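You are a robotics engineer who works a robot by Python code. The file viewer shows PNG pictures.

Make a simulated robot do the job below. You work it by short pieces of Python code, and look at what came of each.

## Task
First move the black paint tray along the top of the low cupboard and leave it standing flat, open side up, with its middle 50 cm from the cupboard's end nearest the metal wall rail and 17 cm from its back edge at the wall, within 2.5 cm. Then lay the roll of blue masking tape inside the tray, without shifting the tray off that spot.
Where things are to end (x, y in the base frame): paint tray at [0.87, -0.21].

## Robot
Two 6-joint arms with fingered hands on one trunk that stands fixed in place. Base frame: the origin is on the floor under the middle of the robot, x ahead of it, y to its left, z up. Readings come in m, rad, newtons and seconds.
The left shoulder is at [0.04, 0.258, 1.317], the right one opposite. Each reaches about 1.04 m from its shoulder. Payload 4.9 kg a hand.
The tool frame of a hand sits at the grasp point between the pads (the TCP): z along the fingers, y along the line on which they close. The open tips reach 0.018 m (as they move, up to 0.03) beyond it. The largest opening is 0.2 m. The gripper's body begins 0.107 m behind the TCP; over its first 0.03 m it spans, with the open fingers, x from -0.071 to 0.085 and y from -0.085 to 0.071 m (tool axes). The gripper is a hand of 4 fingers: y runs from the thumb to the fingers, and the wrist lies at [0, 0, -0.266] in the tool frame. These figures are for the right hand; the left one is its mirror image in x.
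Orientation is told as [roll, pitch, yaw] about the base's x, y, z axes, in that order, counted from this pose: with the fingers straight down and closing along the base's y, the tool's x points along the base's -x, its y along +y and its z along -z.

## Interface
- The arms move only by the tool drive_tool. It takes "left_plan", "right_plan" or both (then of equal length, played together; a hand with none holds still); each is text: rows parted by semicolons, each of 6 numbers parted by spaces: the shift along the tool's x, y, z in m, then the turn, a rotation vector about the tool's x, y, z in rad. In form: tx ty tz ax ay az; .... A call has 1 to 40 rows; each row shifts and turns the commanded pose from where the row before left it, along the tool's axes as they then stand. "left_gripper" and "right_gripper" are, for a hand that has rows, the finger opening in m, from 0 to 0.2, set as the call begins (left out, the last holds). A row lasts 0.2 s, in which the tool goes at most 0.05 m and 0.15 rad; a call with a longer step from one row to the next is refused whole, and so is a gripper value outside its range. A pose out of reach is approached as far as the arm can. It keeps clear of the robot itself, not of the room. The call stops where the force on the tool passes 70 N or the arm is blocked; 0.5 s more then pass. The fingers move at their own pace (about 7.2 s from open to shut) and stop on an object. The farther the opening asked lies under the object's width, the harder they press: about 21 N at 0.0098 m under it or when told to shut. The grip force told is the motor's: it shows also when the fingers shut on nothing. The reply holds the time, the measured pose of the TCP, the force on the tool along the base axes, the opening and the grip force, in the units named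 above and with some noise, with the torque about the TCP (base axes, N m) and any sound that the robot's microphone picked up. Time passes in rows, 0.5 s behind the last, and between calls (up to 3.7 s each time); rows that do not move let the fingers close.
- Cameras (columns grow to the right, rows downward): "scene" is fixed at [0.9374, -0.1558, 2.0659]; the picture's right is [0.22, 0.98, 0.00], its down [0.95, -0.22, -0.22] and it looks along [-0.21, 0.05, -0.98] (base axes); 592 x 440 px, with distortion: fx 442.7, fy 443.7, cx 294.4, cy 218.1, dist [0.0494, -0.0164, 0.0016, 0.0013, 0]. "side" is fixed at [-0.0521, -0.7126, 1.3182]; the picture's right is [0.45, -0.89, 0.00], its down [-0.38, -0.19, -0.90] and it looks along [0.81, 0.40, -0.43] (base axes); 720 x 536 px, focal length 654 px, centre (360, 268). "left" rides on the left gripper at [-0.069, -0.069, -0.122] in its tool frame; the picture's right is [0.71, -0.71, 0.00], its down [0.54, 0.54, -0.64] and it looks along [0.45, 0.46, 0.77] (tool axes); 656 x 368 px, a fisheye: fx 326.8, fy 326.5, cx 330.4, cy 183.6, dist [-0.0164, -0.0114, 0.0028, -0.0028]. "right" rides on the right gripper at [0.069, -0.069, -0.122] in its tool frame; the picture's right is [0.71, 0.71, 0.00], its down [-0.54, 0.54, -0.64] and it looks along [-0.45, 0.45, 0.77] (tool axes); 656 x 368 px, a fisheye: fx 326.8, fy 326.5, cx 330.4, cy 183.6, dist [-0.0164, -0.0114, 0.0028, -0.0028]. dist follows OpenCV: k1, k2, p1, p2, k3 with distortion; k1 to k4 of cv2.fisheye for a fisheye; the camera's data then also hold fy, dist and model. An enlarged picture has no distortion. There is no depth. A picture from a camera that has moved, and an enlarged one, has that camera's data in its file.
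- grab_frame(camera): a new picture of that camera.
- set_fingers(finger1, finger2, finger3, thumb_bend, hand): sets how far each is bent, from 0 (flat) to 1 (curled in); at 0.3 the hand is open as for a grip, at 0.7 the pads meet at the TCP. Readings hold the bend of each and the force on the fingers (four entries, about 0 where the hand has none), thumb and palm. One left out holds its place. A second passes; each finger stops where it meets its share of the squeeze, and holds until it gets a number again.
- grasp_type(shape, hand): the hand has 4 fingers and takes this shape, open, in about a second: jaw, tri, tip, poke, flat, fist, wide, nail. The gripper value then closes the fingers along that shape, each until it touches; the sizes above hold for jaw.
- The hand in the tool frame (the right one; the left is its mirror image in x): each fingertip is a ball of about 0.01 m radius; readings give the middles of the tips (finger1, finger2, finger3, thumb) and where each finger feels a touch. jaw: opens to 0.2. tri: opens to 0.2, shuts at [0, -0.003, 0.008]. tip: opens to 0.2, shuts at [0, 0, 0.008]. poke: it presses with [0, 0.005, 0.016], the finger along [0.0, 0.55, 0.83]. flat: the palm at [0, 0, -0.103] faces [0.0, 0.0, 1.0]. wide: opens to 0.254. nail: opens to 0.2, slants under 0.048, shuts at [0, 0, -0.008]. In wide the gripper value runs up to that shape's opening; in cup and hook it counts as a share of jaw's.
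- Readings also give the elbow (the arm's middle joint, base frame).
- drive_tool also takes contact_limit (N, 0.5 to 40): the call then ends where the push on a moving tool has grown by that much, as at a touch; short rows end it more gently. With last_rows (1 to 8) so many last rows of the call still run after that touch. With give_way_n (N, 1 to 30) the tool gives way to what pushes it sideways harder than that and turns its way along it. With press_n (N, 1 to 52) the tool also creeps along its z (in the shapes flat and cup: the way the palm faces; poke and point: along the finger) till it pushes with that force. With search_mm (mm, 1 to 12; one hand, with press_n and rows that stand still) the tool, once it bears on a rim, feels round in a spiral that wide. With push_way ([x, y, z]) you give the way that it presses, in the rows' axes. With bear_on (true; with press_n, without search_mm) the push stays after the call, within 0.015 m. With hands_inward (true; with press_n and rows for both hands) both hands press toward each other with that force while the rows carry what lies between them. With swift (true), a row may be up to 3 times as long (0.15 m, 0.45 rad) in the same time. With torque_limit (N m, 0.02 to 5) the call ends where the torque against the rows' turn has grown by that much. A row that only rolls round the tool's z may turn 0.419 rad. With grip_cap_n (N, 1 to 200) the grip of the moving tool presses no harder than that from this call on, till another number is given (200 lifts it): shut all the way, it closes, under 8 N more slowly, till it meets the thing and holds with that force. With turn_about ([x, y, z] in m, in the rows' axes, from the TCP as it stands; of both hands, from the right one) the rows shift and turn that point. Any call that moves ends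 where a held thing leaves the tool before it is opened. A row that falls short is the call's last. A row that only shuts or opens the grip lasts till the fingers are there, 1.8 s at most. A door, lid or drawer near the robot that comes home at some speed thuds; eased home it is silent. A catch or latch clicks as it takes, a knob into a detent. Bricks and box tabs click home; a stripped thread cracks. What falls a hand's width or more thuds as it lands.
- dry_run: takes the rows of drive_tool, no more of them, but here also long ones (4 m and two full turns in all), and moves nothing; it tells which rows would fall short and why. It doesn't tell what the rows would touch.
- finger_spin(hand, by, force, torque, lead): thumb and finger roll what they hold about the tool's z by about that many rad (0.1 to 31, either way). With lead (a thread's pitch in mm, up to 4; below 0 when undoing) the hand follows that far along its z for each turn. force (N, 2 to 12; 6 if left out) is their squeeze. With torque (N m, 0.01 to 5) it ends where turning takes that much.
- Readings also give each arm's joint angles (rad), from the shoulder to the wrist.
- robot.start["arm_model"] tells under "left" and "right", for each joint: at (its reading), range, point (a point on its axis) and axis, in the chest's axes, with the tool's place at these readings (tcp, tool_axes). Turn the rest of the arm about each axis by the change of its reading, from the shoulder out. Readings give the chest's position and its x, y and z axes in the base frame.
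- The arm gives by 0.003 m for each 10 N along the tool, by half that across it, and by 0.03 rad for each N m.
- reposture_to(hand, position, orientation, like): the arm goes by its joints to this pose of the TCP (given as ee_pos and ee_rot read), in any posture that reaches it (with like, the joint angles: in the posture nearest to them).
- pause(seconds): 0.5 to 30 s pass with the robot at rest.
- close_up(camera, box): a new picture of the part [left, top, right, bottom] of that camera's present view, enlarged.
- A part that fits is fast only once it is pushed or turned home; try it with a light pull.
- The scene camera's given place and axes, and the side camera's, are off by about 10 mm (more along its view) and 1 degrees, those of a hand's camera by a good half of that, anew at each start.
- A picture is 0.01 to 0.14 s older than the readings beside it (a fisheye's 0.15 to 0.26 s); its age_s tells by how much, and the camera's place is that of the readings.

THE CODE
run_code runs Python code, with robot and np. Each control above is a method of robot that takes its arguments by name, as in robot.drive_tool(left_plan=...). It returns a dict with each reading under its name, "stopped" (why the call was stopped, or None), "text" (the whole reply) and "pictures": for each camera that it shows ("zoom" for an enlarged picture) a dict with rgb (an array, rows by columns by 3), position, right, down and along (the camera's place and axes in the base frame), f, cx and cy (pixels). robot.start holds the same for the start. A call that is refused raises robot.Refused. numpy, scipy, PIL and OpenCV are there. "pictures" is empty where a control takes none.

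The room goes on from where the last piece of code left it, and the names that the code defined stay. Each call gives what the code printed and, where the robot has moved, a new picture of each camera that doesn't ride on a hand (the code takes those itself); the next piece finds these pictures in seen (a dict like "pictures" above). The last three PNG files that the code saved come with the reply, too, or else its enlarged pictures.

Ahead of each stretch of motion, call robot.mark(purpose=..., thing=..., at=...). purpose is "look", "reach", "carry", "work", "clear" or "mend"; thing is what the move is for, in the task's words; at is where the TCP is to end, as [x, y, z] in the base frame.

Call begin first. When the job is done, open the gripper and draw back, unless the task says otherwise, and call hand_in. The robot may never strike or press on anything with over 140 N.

Request:
begin()

```text
The code runs in /workdir/runs/start0.
clock: 0.0
left_ee_pos: [0.7355, 0.2583, 0.8935]
left_ee_rot: [0.001, 0.0, 0.001]
left_wrist_force: [0.1, -0.8, -0.1]
left_wrist_torque: [0.02, -0.01, -0.01]
left_width: 0.1997
left_grasp_force: 0.0
left_shape: jaw
left_bend: [0.3, 0.3, 0.3, 0.3]
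left_finger forces: [0.0, 0.0, 0.0, 0.0, 0.0, 0.0]
left_fingertips: [[-0.1099, 0.0002, 0.0086], [0.0002, 0.1101, 0.0081], [0.1102, -0.0003, 0.0082], [-0.0001, -0.11, 0.0076]]
left_joint angles: [0.852, 0.0, 0.0, 0.962, 0.829, -2.283, 2.4]
left_elbow: [0.3417, 0.2591, 1.0962]
right_ee_pos: [0.4875, -0.5531, 1.0401]
right_ee_rot: [0.0, 0.002, -0.444]
right_wrist_force: [-0.2, 0.3, -0.3]
right_wrist_torque: [-0.01, 0.01, 0.0]
right_width: 0.1996
right_grasp_force: 0.1
right_shape: jaw
right_bend: [0.3, 0.3, 0.3, 0.3]
right_finger forces: [0.0, 0.0, 0.1, 0.0, 0.0, 0.0]
right_fingertips: [[0.109, 0.0004, 0.0082], [-0.0008, 0.1081, 0.0075], [-0.1085, -0.0002, 0.0079], [0.0, -0.1101, 0.0085]]
right_joint angles: [-0.312, 1.976, 0.0, 1.782, -1.637, 1.398, 1.827]
right_elbow: [0.1181, -0.6008, 1.4475]
chest position: [0.0003, -0.0004, 1.3172]
chest axes: [[1.0, 0.0, 0.0], [0.0, 1.0, 0.0], [0.0, 0.0, 1.0]]
at 0 s; pictures: scene, side
```

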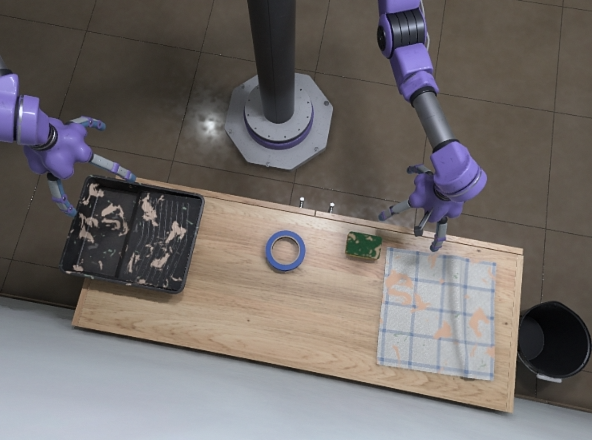

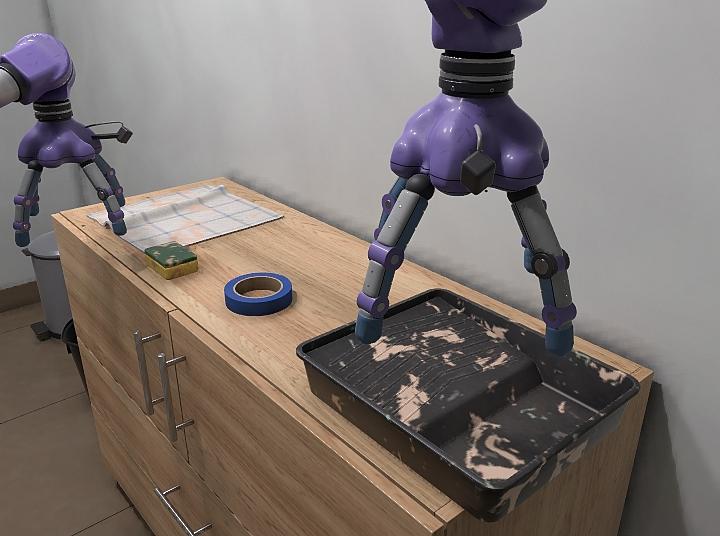

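```python
import numpy as np, cv2
from PIL import Image
print(robot.start.keys())
print(robot.start['arm_model'])
for k,v in robot.start['pictures'].items():
    print(k,{a:b for a,b in v.items() if a!='rgb'})
def save(p,name,s=1):
    im=Image.fromarray(np.asarray(p['rgb']).astype(np.uint8))
    if s!=1: im=im.resize((int(im.width*s),int(im.height*s)),Image.LANCZOS)
    im.save(name)
P0={}
for c in ['scene','side','left','right']:
    r=robot.grab_frame(camera=c)
    P0[c]=r['pictures'][c]
    print(c,{a:b for a,b in P0[c].items() if a!='rgb'})
save(P0['scene'],'scene.png',2.5);save(P0['left'],'left.png',2);save(P0['right'],'right.png',2)
```

```text
dict_keys(['stopped', 'text', 'clock', 'left_ee_pos', 'left_ee_rot', 'left_wrist_force', 'left_wrist_torque', 'left_width', 'left_grasp_force', 'left_shape', 'left_bend', 'left_finger forces', 'left_fingertips', 'left_joint angles', 'left_elbow', 'right_ee_pos', 'right_ee_rot', 'right_wrist_force', 'right_wrist_torque', 'right_width', 'right_grasp_force', 'right_shape', 'right_bend', 'right_finger forces', 'right_fingertips', 'right_joint angles', 'right_elbow', 'chest position', 'chest axes', 'pictures', 'arm_model'])
{'left': {'at': [0.85102, 0.0, 0.0, 0.96237, 0.82921, -2.28307, 2.40018], 'range': [[-1.15192, 2.96706], [-0.40143, 2.56563], [0.0, 0.0], [0.03491, 2.51327], [-2.86234, 2.86234], [-2.86234, 2.86234], [-3.00197, 3.00197]], 'point': [[0.04, 0.1817, 0.0], [0.04, 0.2581, 0.0], [0.1242, 0.2581, -0.0738], [0.3422, 0.2581, -0.2213], [0.4737, 0.2581, -0.2225], [0.7363, 0.2581, -0.1576], [0.7363, 0.2581, -0.2126]], 'axis': [[0.0, -1.0, 0.0], [0.6592, 0.0, 0.752], [0.0, 0.0, 0.0], [0.0, -1.0, 0.0], [-0.9707, 0.0, -0.2402], [-0.6389, -0.5849, 0.4997], [-0.0004, -0.0005, 1.0]], 'slides': [False, False, False, False, False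, False, False], 'tcp': [0.7364, 0.2582, -0.4233], 'tool_axes': [[-1.0, 0.0002, -0.0004], [0.0002, 1.0, 0.0005], [0.0004, 0.0005, -1.0]]}, 'right': {'at': [-0.31189, 1.97571, 0.0, 1.7825, -1.6366, 1.39836, 1.82788], 'range': [[-1.15192, 2.96706], [-0.40143, 2.56563], [0.0, 0.0], [0.03491, 2.51327], [-2.86234, 2.86234], [-2.86234, 2.86234], [-3.00197, 3.00197]], 'point': [[0.04, -0.1817, 0.0], [0.04, -0.2581, 0.0], [0.0535, -0.361, 0.042], [0.1163, -0.6011, 0.1298], [0.2419, -0.606, 0.0915], [0.4868, -0.5537, -0.011], [0.4868, -0.5537, -0.066]], 'axis': [[0.0, -1.0, 0.0], [-0.9518, 0.0, 0.3069], [0.0, 0.0, 0.0], [0.2821, 0.3939, 0.8748], [0.9051, 0.1931, -0.3788], [0.1618, 0.8507, -0.5002], [0.0, 0.0, -1.0]], 'slides': [False, False, False, False, False, False, False], 'tcp': [0.4868, -0.5537, -0.2767], 'tool_axes': [[-0.9026, 0.4305, 0.0], [0.4305, 0.9026, 0.0], [0.0, 0.0, -1.0]]}}
scene {'position': array([ 0.9374, -0.1558,  2.0659]), 'right': array([0.2206, 0.9754, 0.    ]), 'down': array([ 0.9514, -0.2152, -0.2202]), 'along': array([-0.2148,  0.0486, -0.9755]), 'f': 442.7, 'cx': 294.4, 'cy': 218.1, 'fy': 443.7, 'dist': array([ 0.0494, -0.0164,  0.0016,  0.0013,  0.    ]), 'model': 'radial', 'age_s': 0.084}
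right {'position': array([ 0.3944, -0.5856,  1.161 ]), 'right': array([-0.3345,  0.9424,  0.0019]), 'down': array([0.7223, 0.255 , 0.6428]), 'along': array([ 0.6054,  0.2164, -0.766 ]), 'f': 326.8, 'cx': 330.4, 'cy': 183.6, 'fy': 326.5, 'dist': array([-0.0164, -0.0114,  0.0028, -0.0028]), 'model': 'fisheye', 'age_s': 0.209}
left {'position': array([0.8052, 0.1887, 1.0144]), 'right': array([-7.085e-01, -7.057e-01, -3.000e-04]), 'down': array([-0.54  ,  0.542 ,  0.6439]), 'along': array([-0.4542,  0.4564, -0.7652]), 'f': 326.8, 'cx': 330.4, 'cy': 183.6, 'fy': 326.5, 'dist': array([-0.0164, -0.0114,  0.0028, -0.0028]), 'model': 'fisheye', 'age_s': 0.176}
side {'position': array([-0.0521, -0.7126,  1.3182]), 'right': array([ 0.4466, -0.8947,  0.    ]), 'down': array([-0.3824, -0.1909, -0.9041]), 'along': array([ 0.8089,  0.4038, -0.4274]), 'f': 653.9, 'cx': 360.0, 'cy': 268.0, 'age_s': 0.086}
scene {'position': array([ 0.9374, -0.1558,  2.0659]), 'right': array([0.2206, 0.9754, 0.    ]), 'down': array([ 0.9514, -0.2152, -0.2202]), 'along': array([-0.2148,  0.0486, -0.9755]), 'f': 442.7, 'cx': 294.4, 'cy': 218.1, 'fy': 443.7, 'dist': array([ 0.0494, -0.0164,  0.0016,  0.0013,  0.    ]), 'model': 'radial', 'age_s': 0.084}
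side {'position': array([-0.0521, -0.7126,  1.3182]), 'right': array([ 0.4466, -0.8947,  0.    ]), 'down': array([-0.3824, -0.1909, -0.9041]), 'along': array([ 0.8089,  0.4038, -0.4274]), 'f': 653.9, 'cx': 360.0, 'cy': 268.0, 'age_s': 0.086}
left {'position': array([0.8052, 0.1887, 1.0144]), 'right': array([-7.085e-01, -7.057e-01, -3.000e-04]), 'down': array([-0.54  ,  0.542 ,  0.6439]), 'along': array([-0.4542,  0.4564, -0.7652]), 'f': 326.8, 'cx': 330.4, 'cy': 183.6, 'fy': 326.5, 'dist': array([-0.0164, -0.0114,  0.0028, -0.0028]), 'model': 'fisheye', 'age_s': 0.176}
right {'position': array([ 0.3944, -0.5856,  1.161 ]), 'right': array([-0.3345,  0.9424,  0.0019]), 'down': array([0.7223, 0.255 , 0.6428]), 'along': array([ 0.6054,  0.2164, -0.766 ]), 'f': 326.8, 'cx': 330.4, 'cy': 183.6, 'fy': 326.5, 'dist': array([-0.0164, -0.0114,  0.0028, -0.0028]), 'model': 'fisheye', 'age_s': 0.209}
at 0 s; pictures: scene.png, left.png, right.png
```

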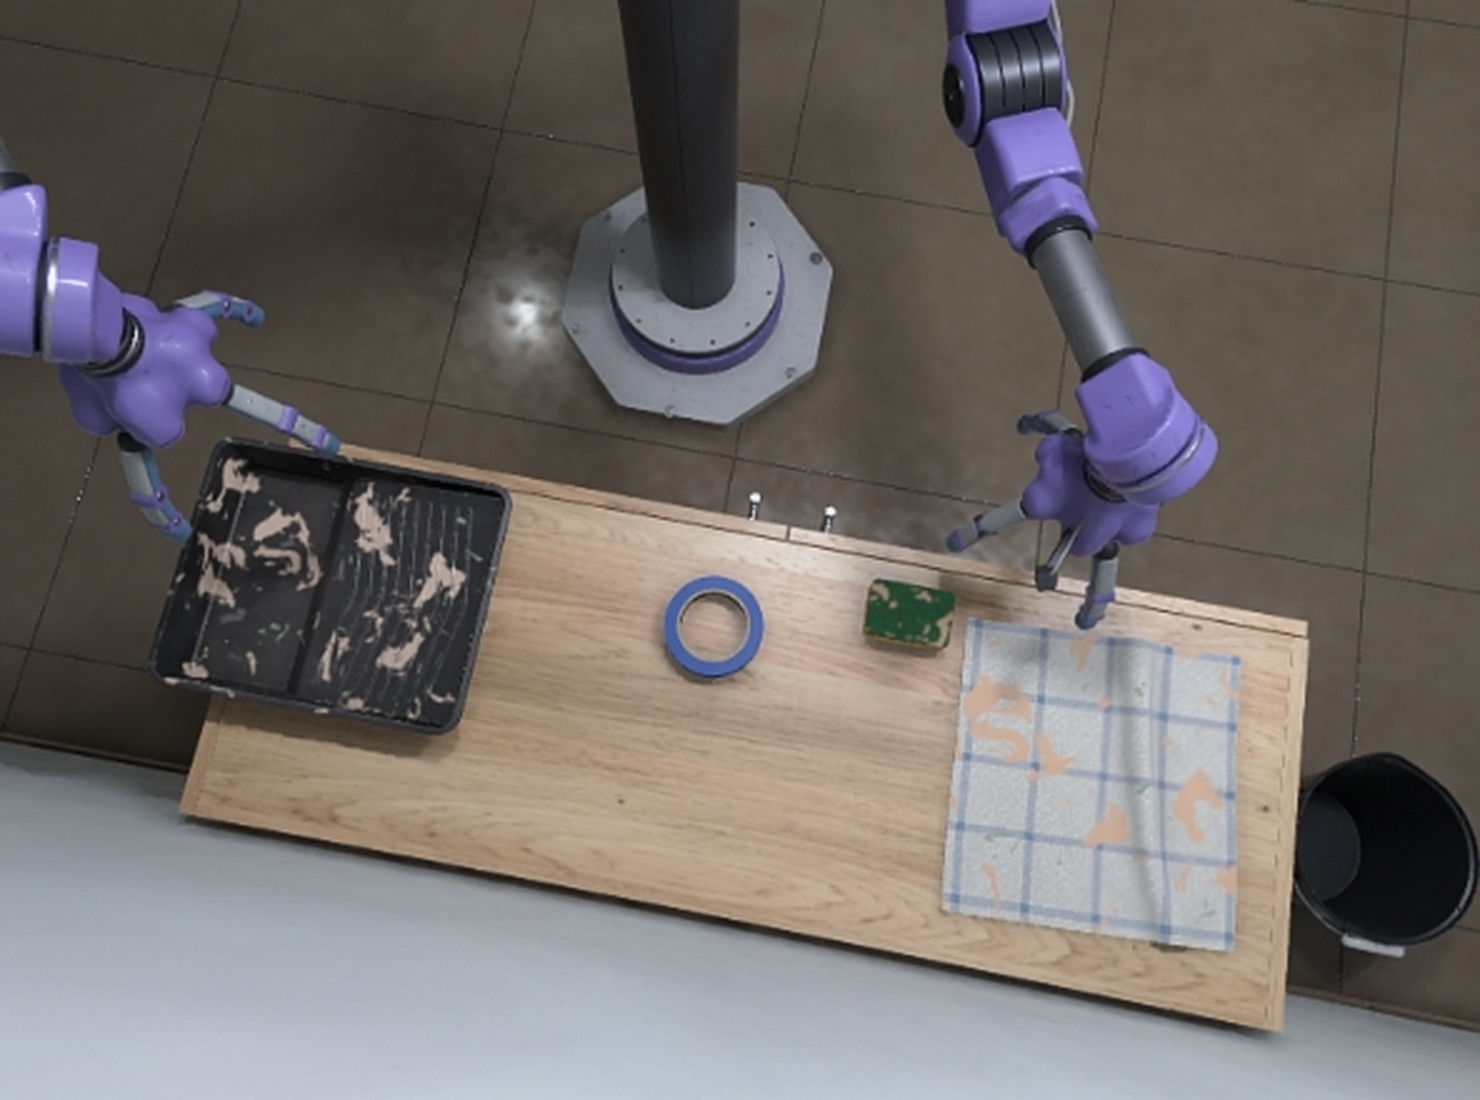

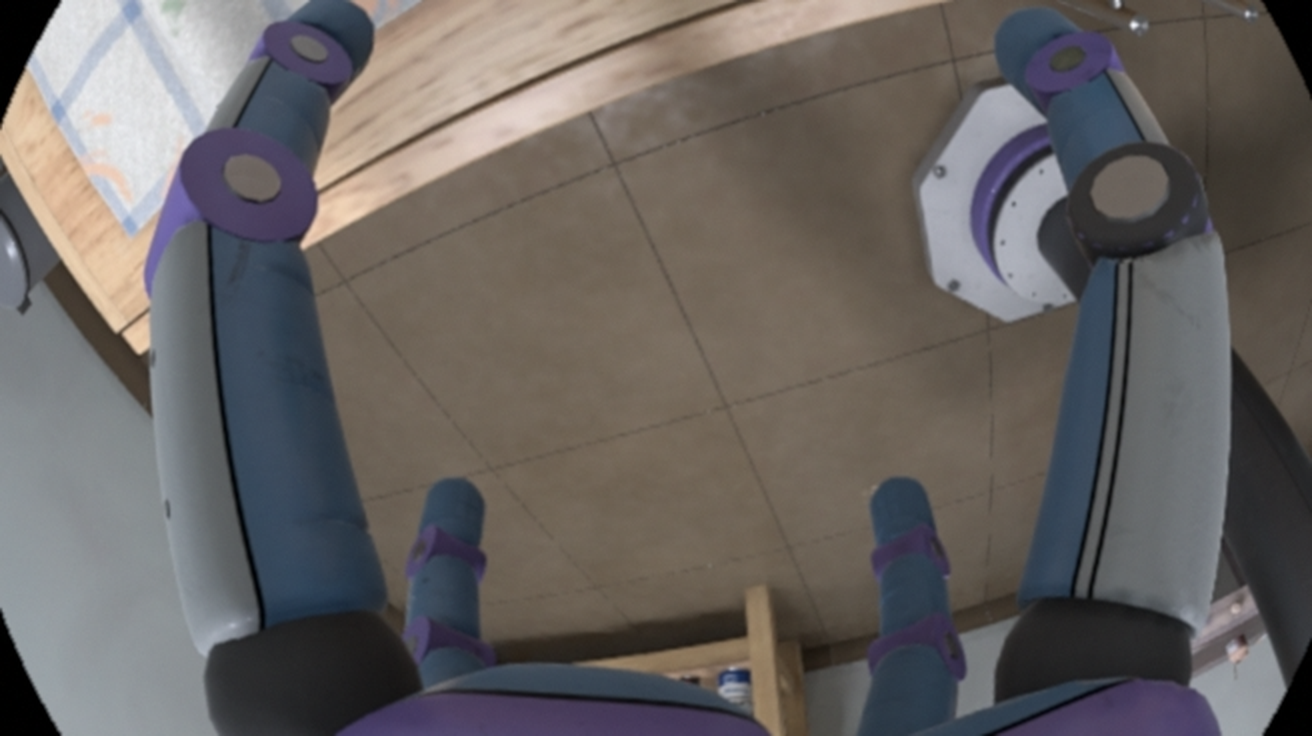

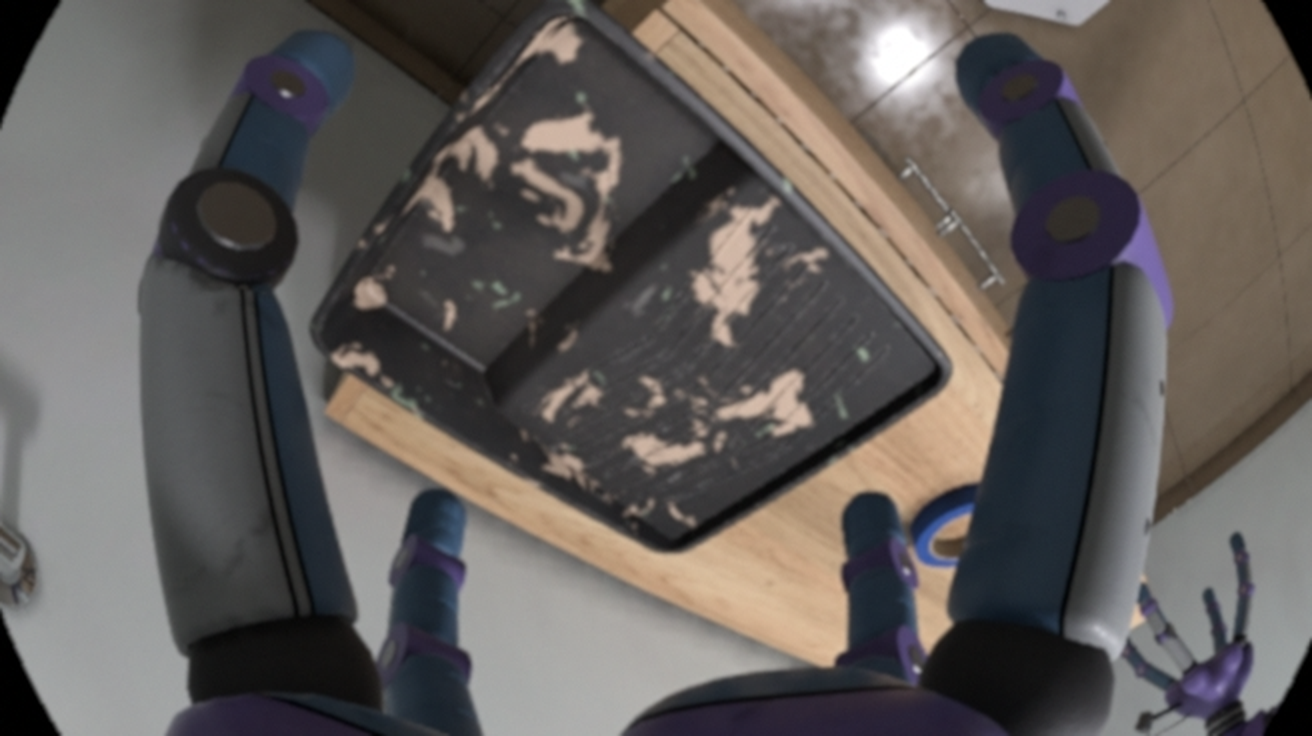

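```python
Z={}
def cu(name,cam,box,s=1):
    r=robot.close_up(camera=cam,box=box)
    p=r['pictures']['zoom']; Z[name]=p
    print(name,p['rgb'].shape,{a:b for a,b in p.items() if a!='rgb'})
    save(p,name+'.png',s); return p
cu('sc_tray','scene',[40,160,240,340],2)
cu('sd_tray','side',[280,260,680,536],2)
cu('sd_tape','side',[130,210,330,350],2);
```

```text
sc_tray (444, 592, 3) {'position': array([ 0.9374, -0.1558,  2.0659]), 'right': array([0.2206, 0.9754, 0.    ]), 'down': array([ 0.9514, -0.2152, -0.2202]), 'along': array([-0.2148,  0.0486, -0.9755]), 'f': 1098.6, 'cx': 675.0, 'cy': 143.6, 'age_s': 0.084}
sd_tray (536, 720, 3) {'position': array([-0.0521, -0.7126,  1.3182]), 'right': array([ 0.4466, -0.8947,  0.    ]), 'down': array([-0.3824, -0.1909, -0.9041]), 'along': array([ 0.8089,  0.4038, -0.4274]), 'f': 1177.0, 'cx': 144.0, 'cy': 53.6, 'age_s': 0.086}
sd_tape (536, 720, 3) {'position': array([-0.0521, -0.7126,  1.3182]), 'right': array([ 0.4466, -0.8947,  0.    ]), 'down': array([-0.3824, -0.1909, -0.9041]), 'along': array([ 0.8089,  0.4038, -0.4274]), 'f': 2354.1, 'cx': 828.0, 'cy': 224.8, 'age_s': 0.086}
at 0 s; pictures: sc_tray.png, sd_tray.png, sd_tape.png
```

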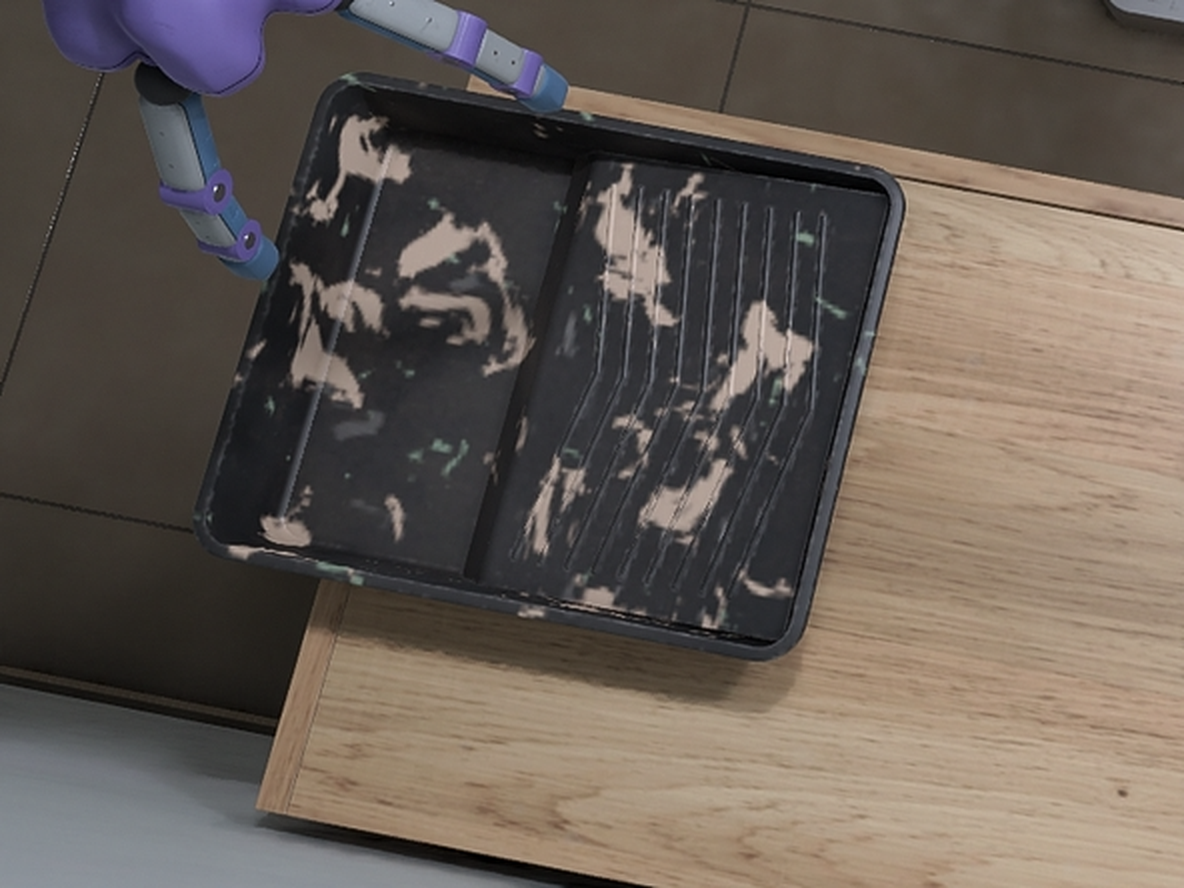

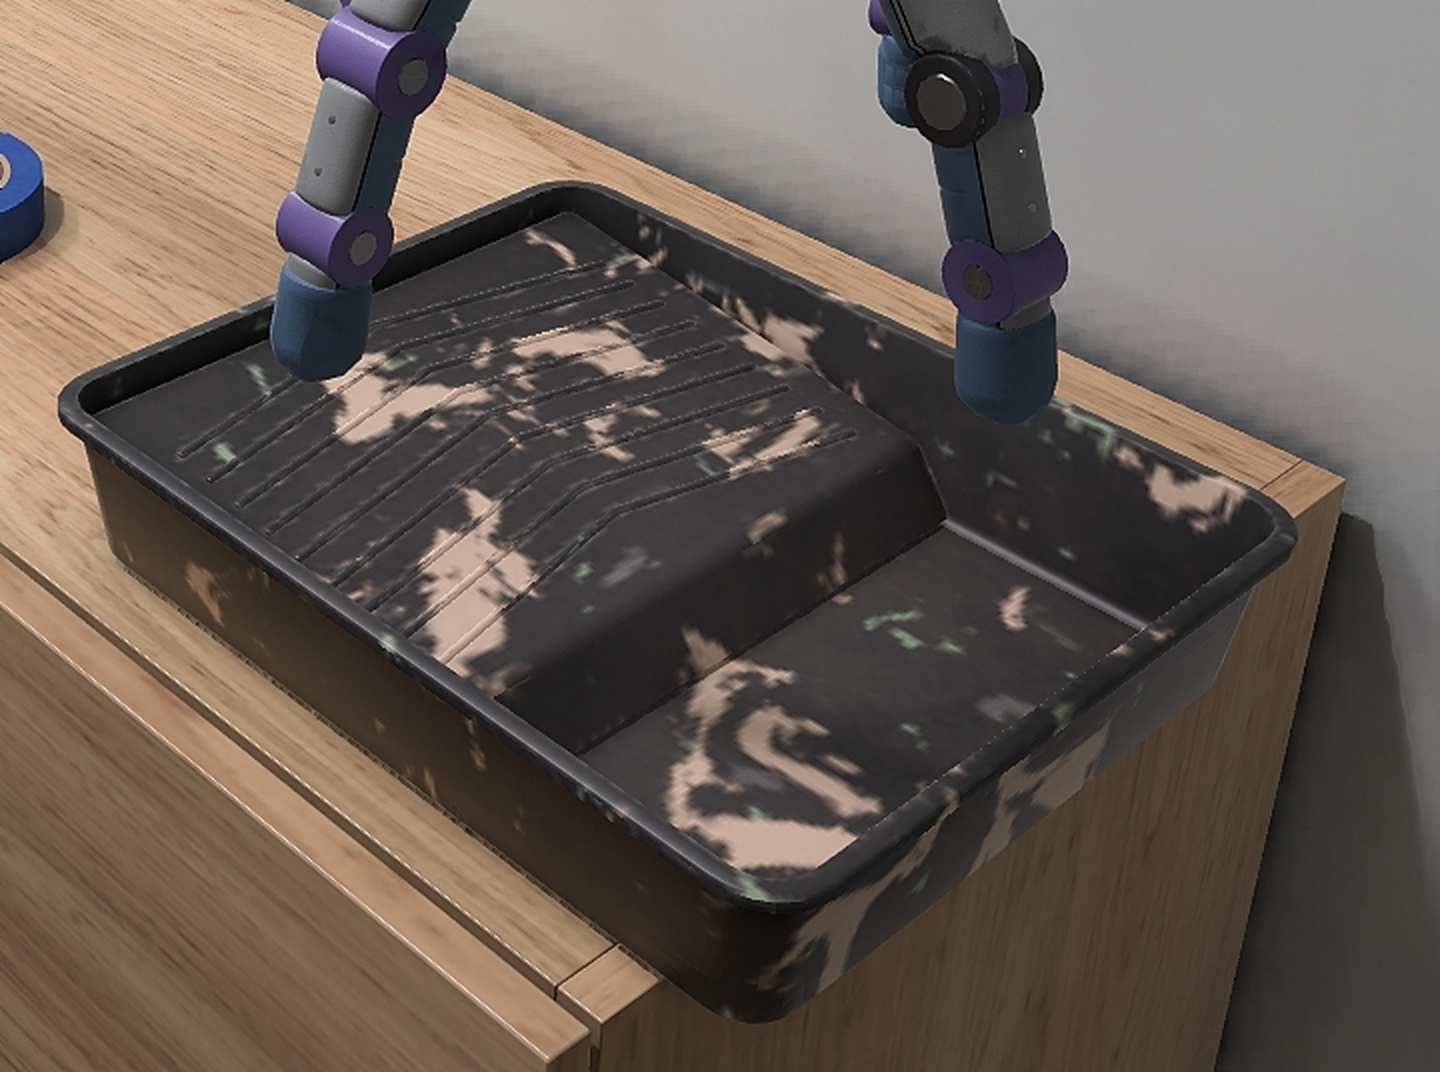

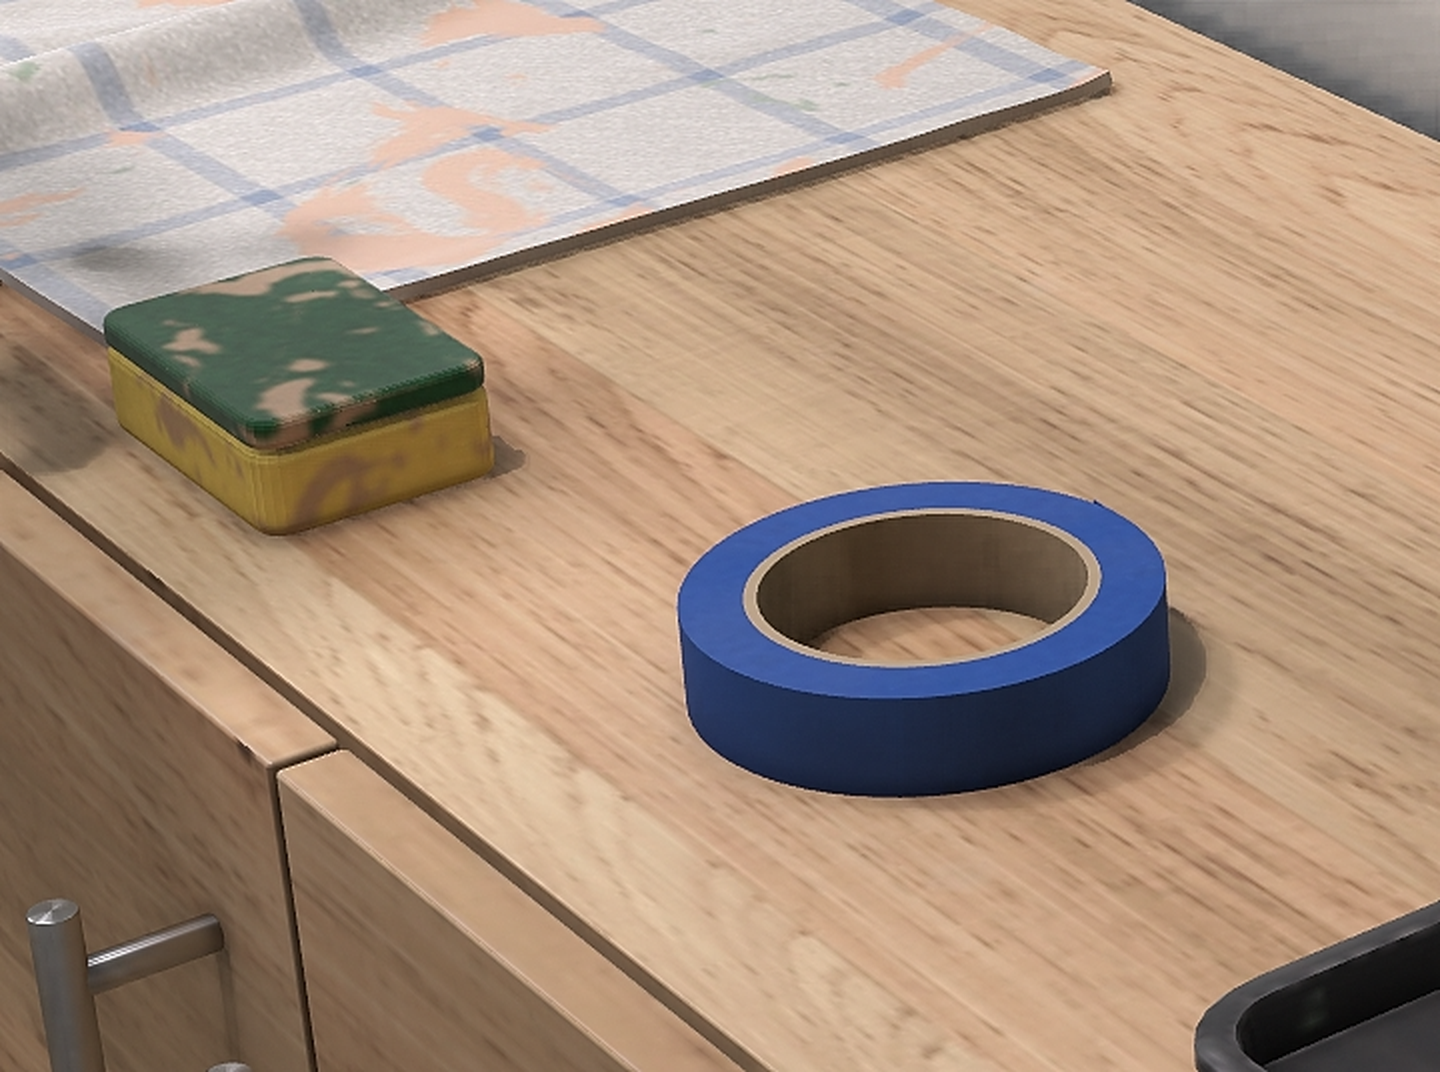

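```python
from scipy.spatial.transform import Rotation as Rot
from scipy.optimize import least_squares
def Rm(p): return np.array([p['right'],p['down'],p['along']],float)
def Km(p): return np.array([[p['f'],0,p['cx']],[0,p.get('fy',p['f']),p['cy']],[0,0,1]],float)
def nrm(p,uv):
    uv=np.array(uv,float).reshape(-1,1,2)
    m=p.get('model')
    if m=='fisheye': n=cv2.fisheye.undistortPoints(uv,Km(p),np.array(p['dist'],float))
    elif m=='radial': n=cv2.undistortPoints(uv,Km(p),np.array(p['dist'],float))
    else: n=cv2.undistortPoints(uv,Km(p),None)
    n=n.reshape(-1,2)
    return np.c_[n,np.ones(len(n))]
def ray(p,uv):
    d=nrm(p,uv)@Rm(p); return d/np.linalg.norm(d,axis=1,keepdims=True)
def proj(p,X):
    X=np.array(X,float).reshape(-1,3); c=(X-p['position'])@Rm(p).T
    m=p.get('model')
    if m=='fisheye': uv,_=cv2.fisheye.projectPoints(c.reshape(-1,1,3),np.zeros(3),np.zeros(3),Km(p),np.array(p['dist'],float))
    elif m=='radial': uv,_=cv2.projectPoints(c,np.zeros(3),np.zeros(3),Km(p),np.array(p['dist'],float))
    else: uv,_=cv2.projectPoints(c,np.zeros(3),np.zeros(3),Km(p),None)
    return uv.reshape(-1,2)
def onz(p,uv,z):
    d=ray(p,uv); t=(z-p['position'][2])/d[:,2]; return p['position']+d*t[:,None]
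def tri(obs):
    A=np.zeros((3,3));b=np.zeros(3);L=[]
    for p,uv in obs:
        d=ray(p,uv)[0];M=np.eye(3)-np.outer(d,d);A+=M;b+=M@p['position'];L.append((M,p['position']))
    X=np.linalg.solve(A,b); return X,[round(float(np.linalg.norm(M@(X-o))),4) for M,o in L]
np.set_printoptions(precision=4,suppress=True)
h=lambda u,v,s=2:(u/s,v/s)
print('back right corner',tri([(Z['sc_tray'],h(257,808)),(Z['sd_tray'],h(1345,480)),(P0['right'],h(323,411))]))
print('door split',tri([(P0['scene'],h(788,540,2.5)),(Z['sd_tape'],h(275,769))]))
print('tape',tri([(P0['scene'],h(714,626,2.5)),(Z['sd_tape'],h(922,587))]))
print('back left',tri([(P0['scene'],h(1282,1031,2.5)),(P0['side'],(222,177))]))
print('front left',tri([(P0['scene'],h(1308,622,2.5)),(P0['side'],(52,214))]))
print('well corner',tri([(Z['sc_tray'],h(465,577)),(Z['sd_tray'],h(945,522)),(P0['right'],h(487,371))]))
cu('sc_l','scene',[370,140,540,280],2)
cu('sd_l','side',[0,140,240,300],2)
cu('sc_r','scene',[10,100,170,230],2);
```

```text
back right corner (array([ 0.8155, -0.7427,  0.803 ]), [0.0111, 0.0072, 0.006])
door split (array([ 0.6557, -0.0209,  0.7909]), [0.0127, 0.0127])
tape (array([ 0.7453, -0.1328,  0.8231]), [0.0073, 0.0073])
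back left (array([1.2899, 0.3599, 0.7917]), [0.0076, 0.0076])
front left (array([0.8854, 0.5309, 0.7934]), [0.0051, 0.0051])
well corner (array([ 0.7134, -0.6104,  0.8086]), [0.0112, 0.0082, 0.0078])
sc_l (444, 592, 3) {'position': array([ 0.9374, -0.1558,  2.0659]), 'right': array([0.2206, 0.9754, 0.    ]), 'down': array([ 0.9514, -0.2152, -0.2202]), 'along': array([-0.2148,  0.0486, -0.9755]), 'f': 1411.2, 'cx': -209.6, 'cy': 247.8, 'age_s': 0.084}
sd_l (536, 720, 3) {'position': array([-0.0521, -0.7126,  1.3182]), 'right': array([ 0.4466, -0.8947,  0.    ]), 'down': array([-0.3824, -0.1909, -0.9041]), 'along': array([ 0.8089,  0.4038, -0.4274]), 'f': 1961.7, 'cx': 1080.0, 'cy': 412.0, 'age_s': 0.086}
sc_r (444, 592, 3) {'position': array([ 0.9374, -0.1558,  2.0659]), 'right': array([0.2206, 0.9754, 0.    ]), 'down': array([ 0.9514, -0.2152, -0.2202]), 'along': array([-0.2148,  0.0486, -0.9755]), 'f': 1522.0, 'cx': 990.5, 'cy': 403.3, 'age_s': 0.084}
at 0 s; pictures: sc_l.png, sd_l.png, sc_r.png
```

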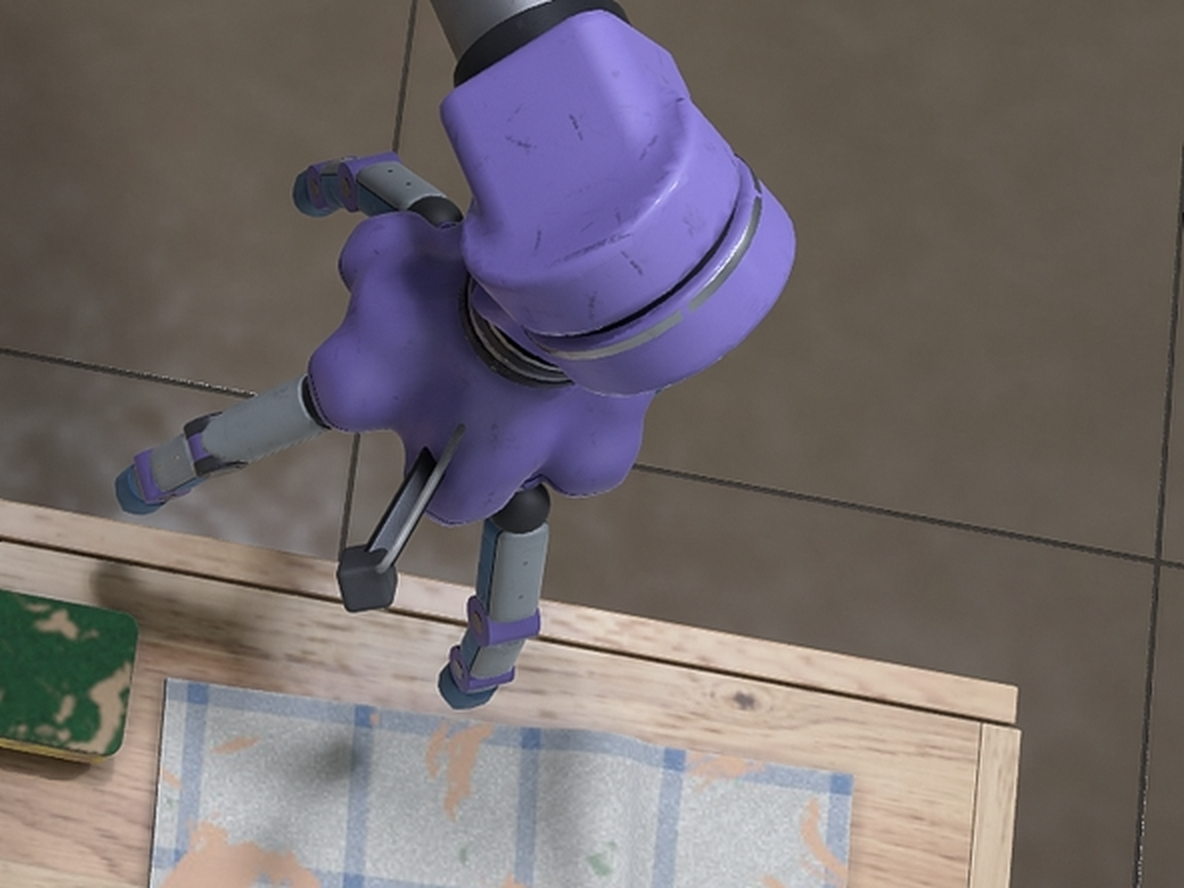

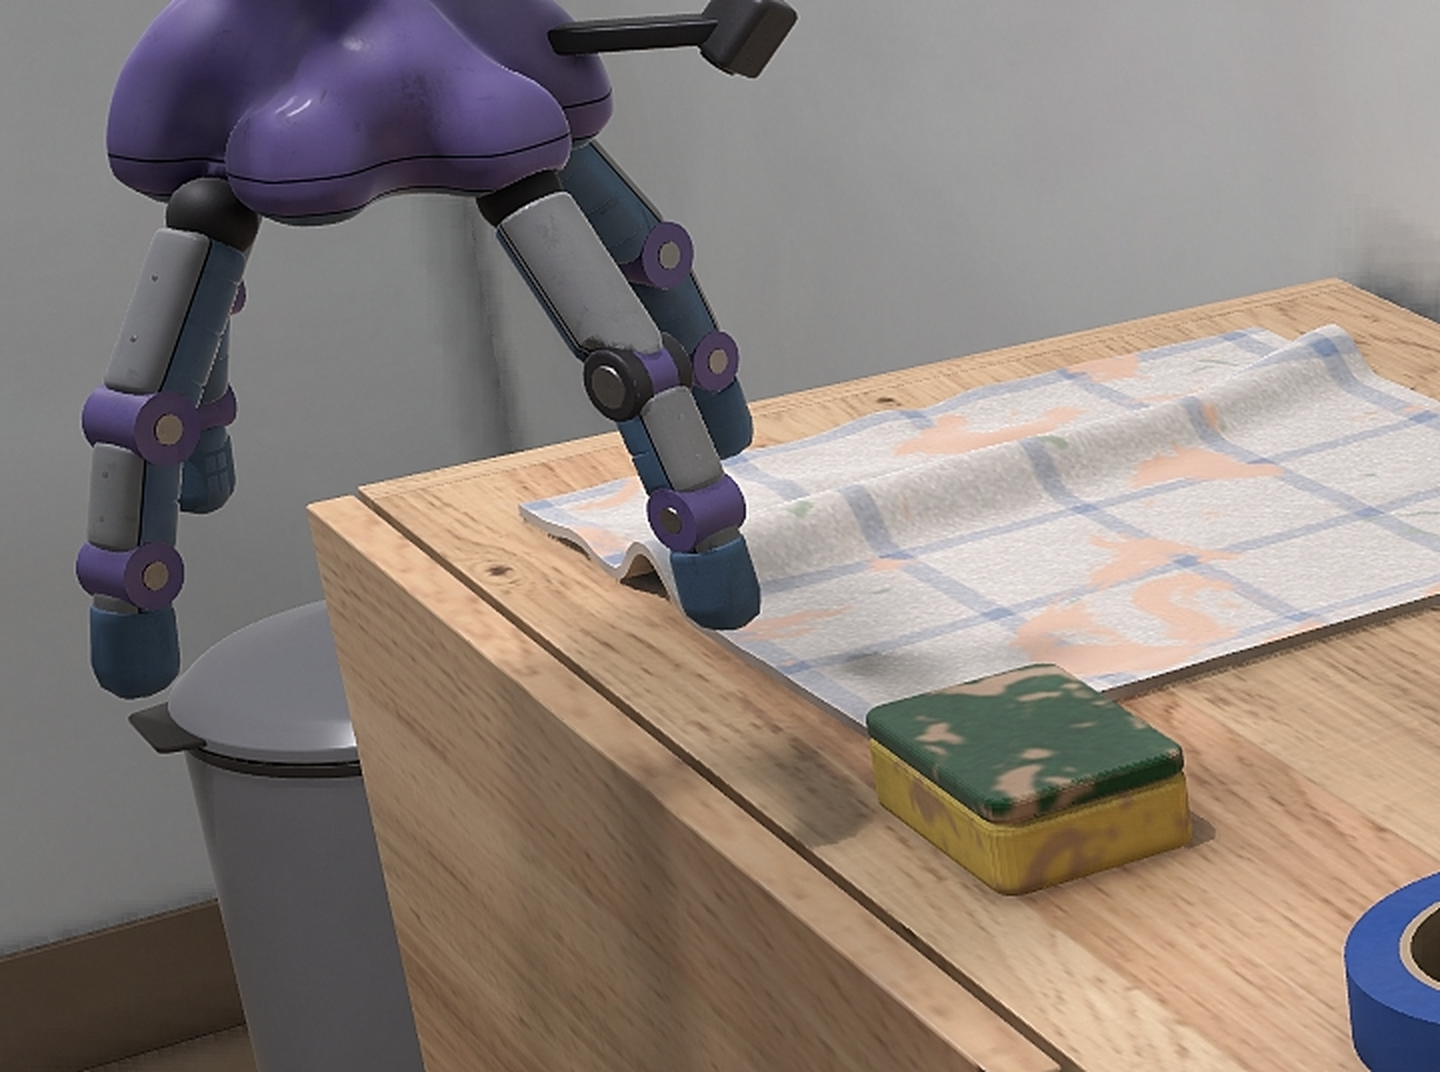

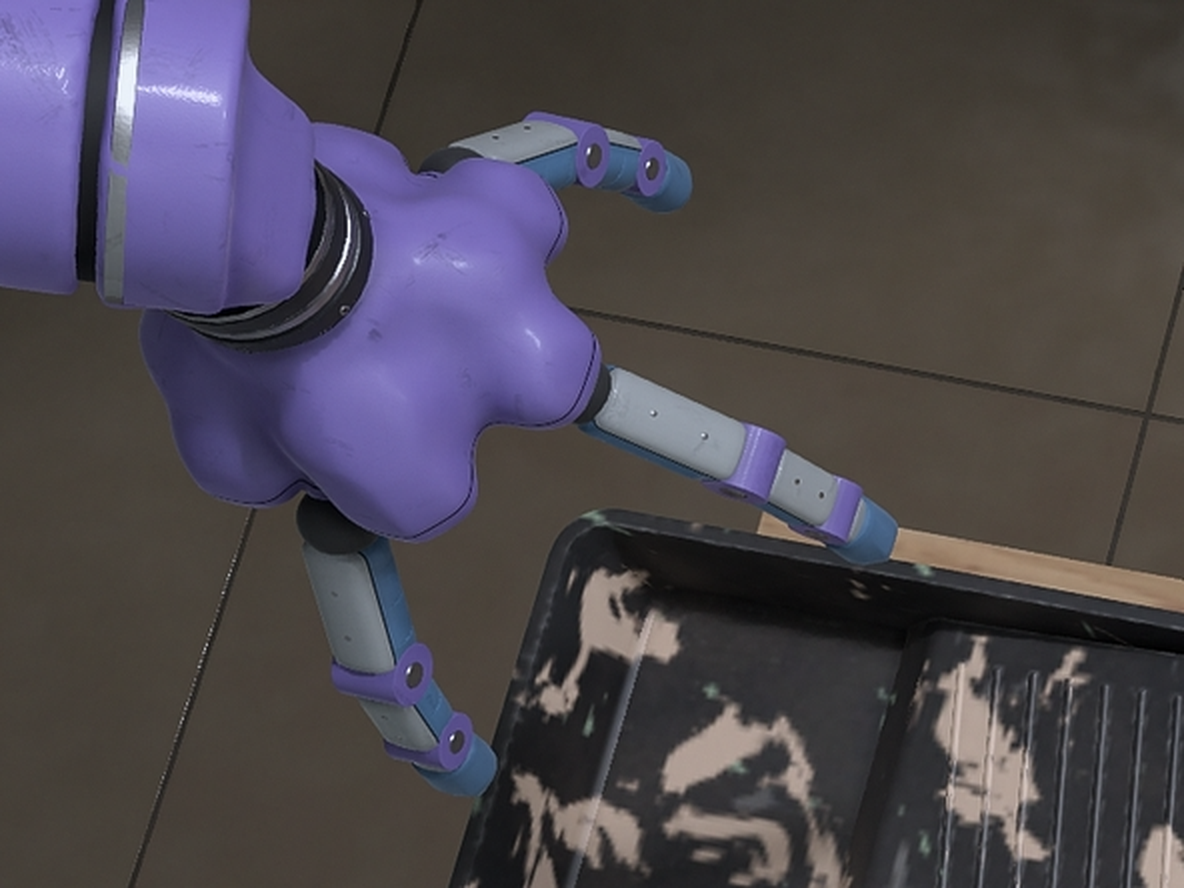

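```python
R0=np.diag([-1.,1,-1])
def Rtool(rpy): return Rot.from_euler('xyz',rpy).as_matrix()@R0
def tips(r,hand):
    return np.array(r[hand+'_ee_pos'])+np.array(r[hand+'_fingertips'])@Rtool(r[hand+'_ee_rot']).T
S=robot.start
TL=tips(S,'left');TR=tips(S,'right')
print(TL,TR)
print(proj(Z['sc_l'],TL)*2,proj(Z['sd_l'],TL)*2,proj(Z['sc_r'],TR)*2,proj(Z['sd_tray'],TR)*2,proj(P0['right'],TR)*2,proj(P0['left'],TL)*2,proj(P0['scene'],[0,0,0.0])*2.5,sep='\n')
cu('sc_mid','scene',[240,180,400,300],2)
cu('sc_base','scene',[200,60,360,180],2)
cu('sc_end','scene',[360,230,560,430],2);
```

```text
[[0.8454 0.2586 0.8849]
 [0.7352 0.3684 0.8855]
 [0.6253 0.2579 0.8853]
 [0.7357 0.1483 0.8858]] [[ 0.3892 -0.5059  1.0321]
 [ 0.5346 -0.4558  1.0326]
 [ 0.5854 -0.5999  1.032 ]
 [ 0.4402 -0.6525  1.0316]]
[[489.885  692.9466]
 [660.157  390.9024]
 [343.2817 208.5546]
 [169.2585 501.5009]]
[[750.8362 412.0111]
 [240.6018 461.5904]
 [186.6202 639.4171]
 [756.5515 573.5639]]
[[711.943  206.8205]
 [905.6916 549.8547]
 [517.7164 773.148 ]
 [324.1118 420.6734]]
[[ 338.9136  318.1471]
 [ 396.5538   56.1856]
 [ 921.1778   84.7396]
 [1005.4772  363.7507]]
[[1018.0536   58.3875]
 [ 879.5161  517.9812]
 [ 435.4996  516.2385]
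 [ 295.6658   55.5633]]
[[ 299.6184   55.4652]
 [ 437.7317  517.9767]
 [ 888.263   516.0461]
 [1024.5025   53.3402]]
[[708.7457 310.3609]]
sc_mid (444, 592, 3) {'position': array([ 0.9374, -0.1558,  2.0659]), 'right': array([0.2206, 0.9754, 0.    ]), 'down': array([ 0.9514, -0.2152, -0.2202]), 'along': array([-0.2148,  0.0486, -0.9755]), 'f': 1641.9, 'cx': 201.7, 'cy': 141.3, 'age_s': 0.084}
sc_base (444, 592, 3) {'position': array([ 0.9374, -0.1558,  2.0659]), 'right': array([0.2206, 0.9754, 0.    ]), 'down': array([ 0.9514, -0.2152, -0.2202]), 'along': array([-0.2148,  0.0486, -0.9755]), 'f': 1640.2, 'cx': 349.2, 'cy': 583.2, 'age_s': 0.084}
sc_end (444, 592, 3) {'position': array([ 0.9374, -0.1558,  2.0659]), 'right': array([0.2206, 0.9754, 0.    ]), 'down': array([ 0.9514, -0.2152, -0.2202]), 'along': array([-0.2148,  0.0486, -0.9755]), 'f': 996.8, 'cx': -69.0, 'cy': -25.8, 'age_s': 0.084}
at 0 s; pictures: sc_mid.png, sc_base.png, sc_end.png
```

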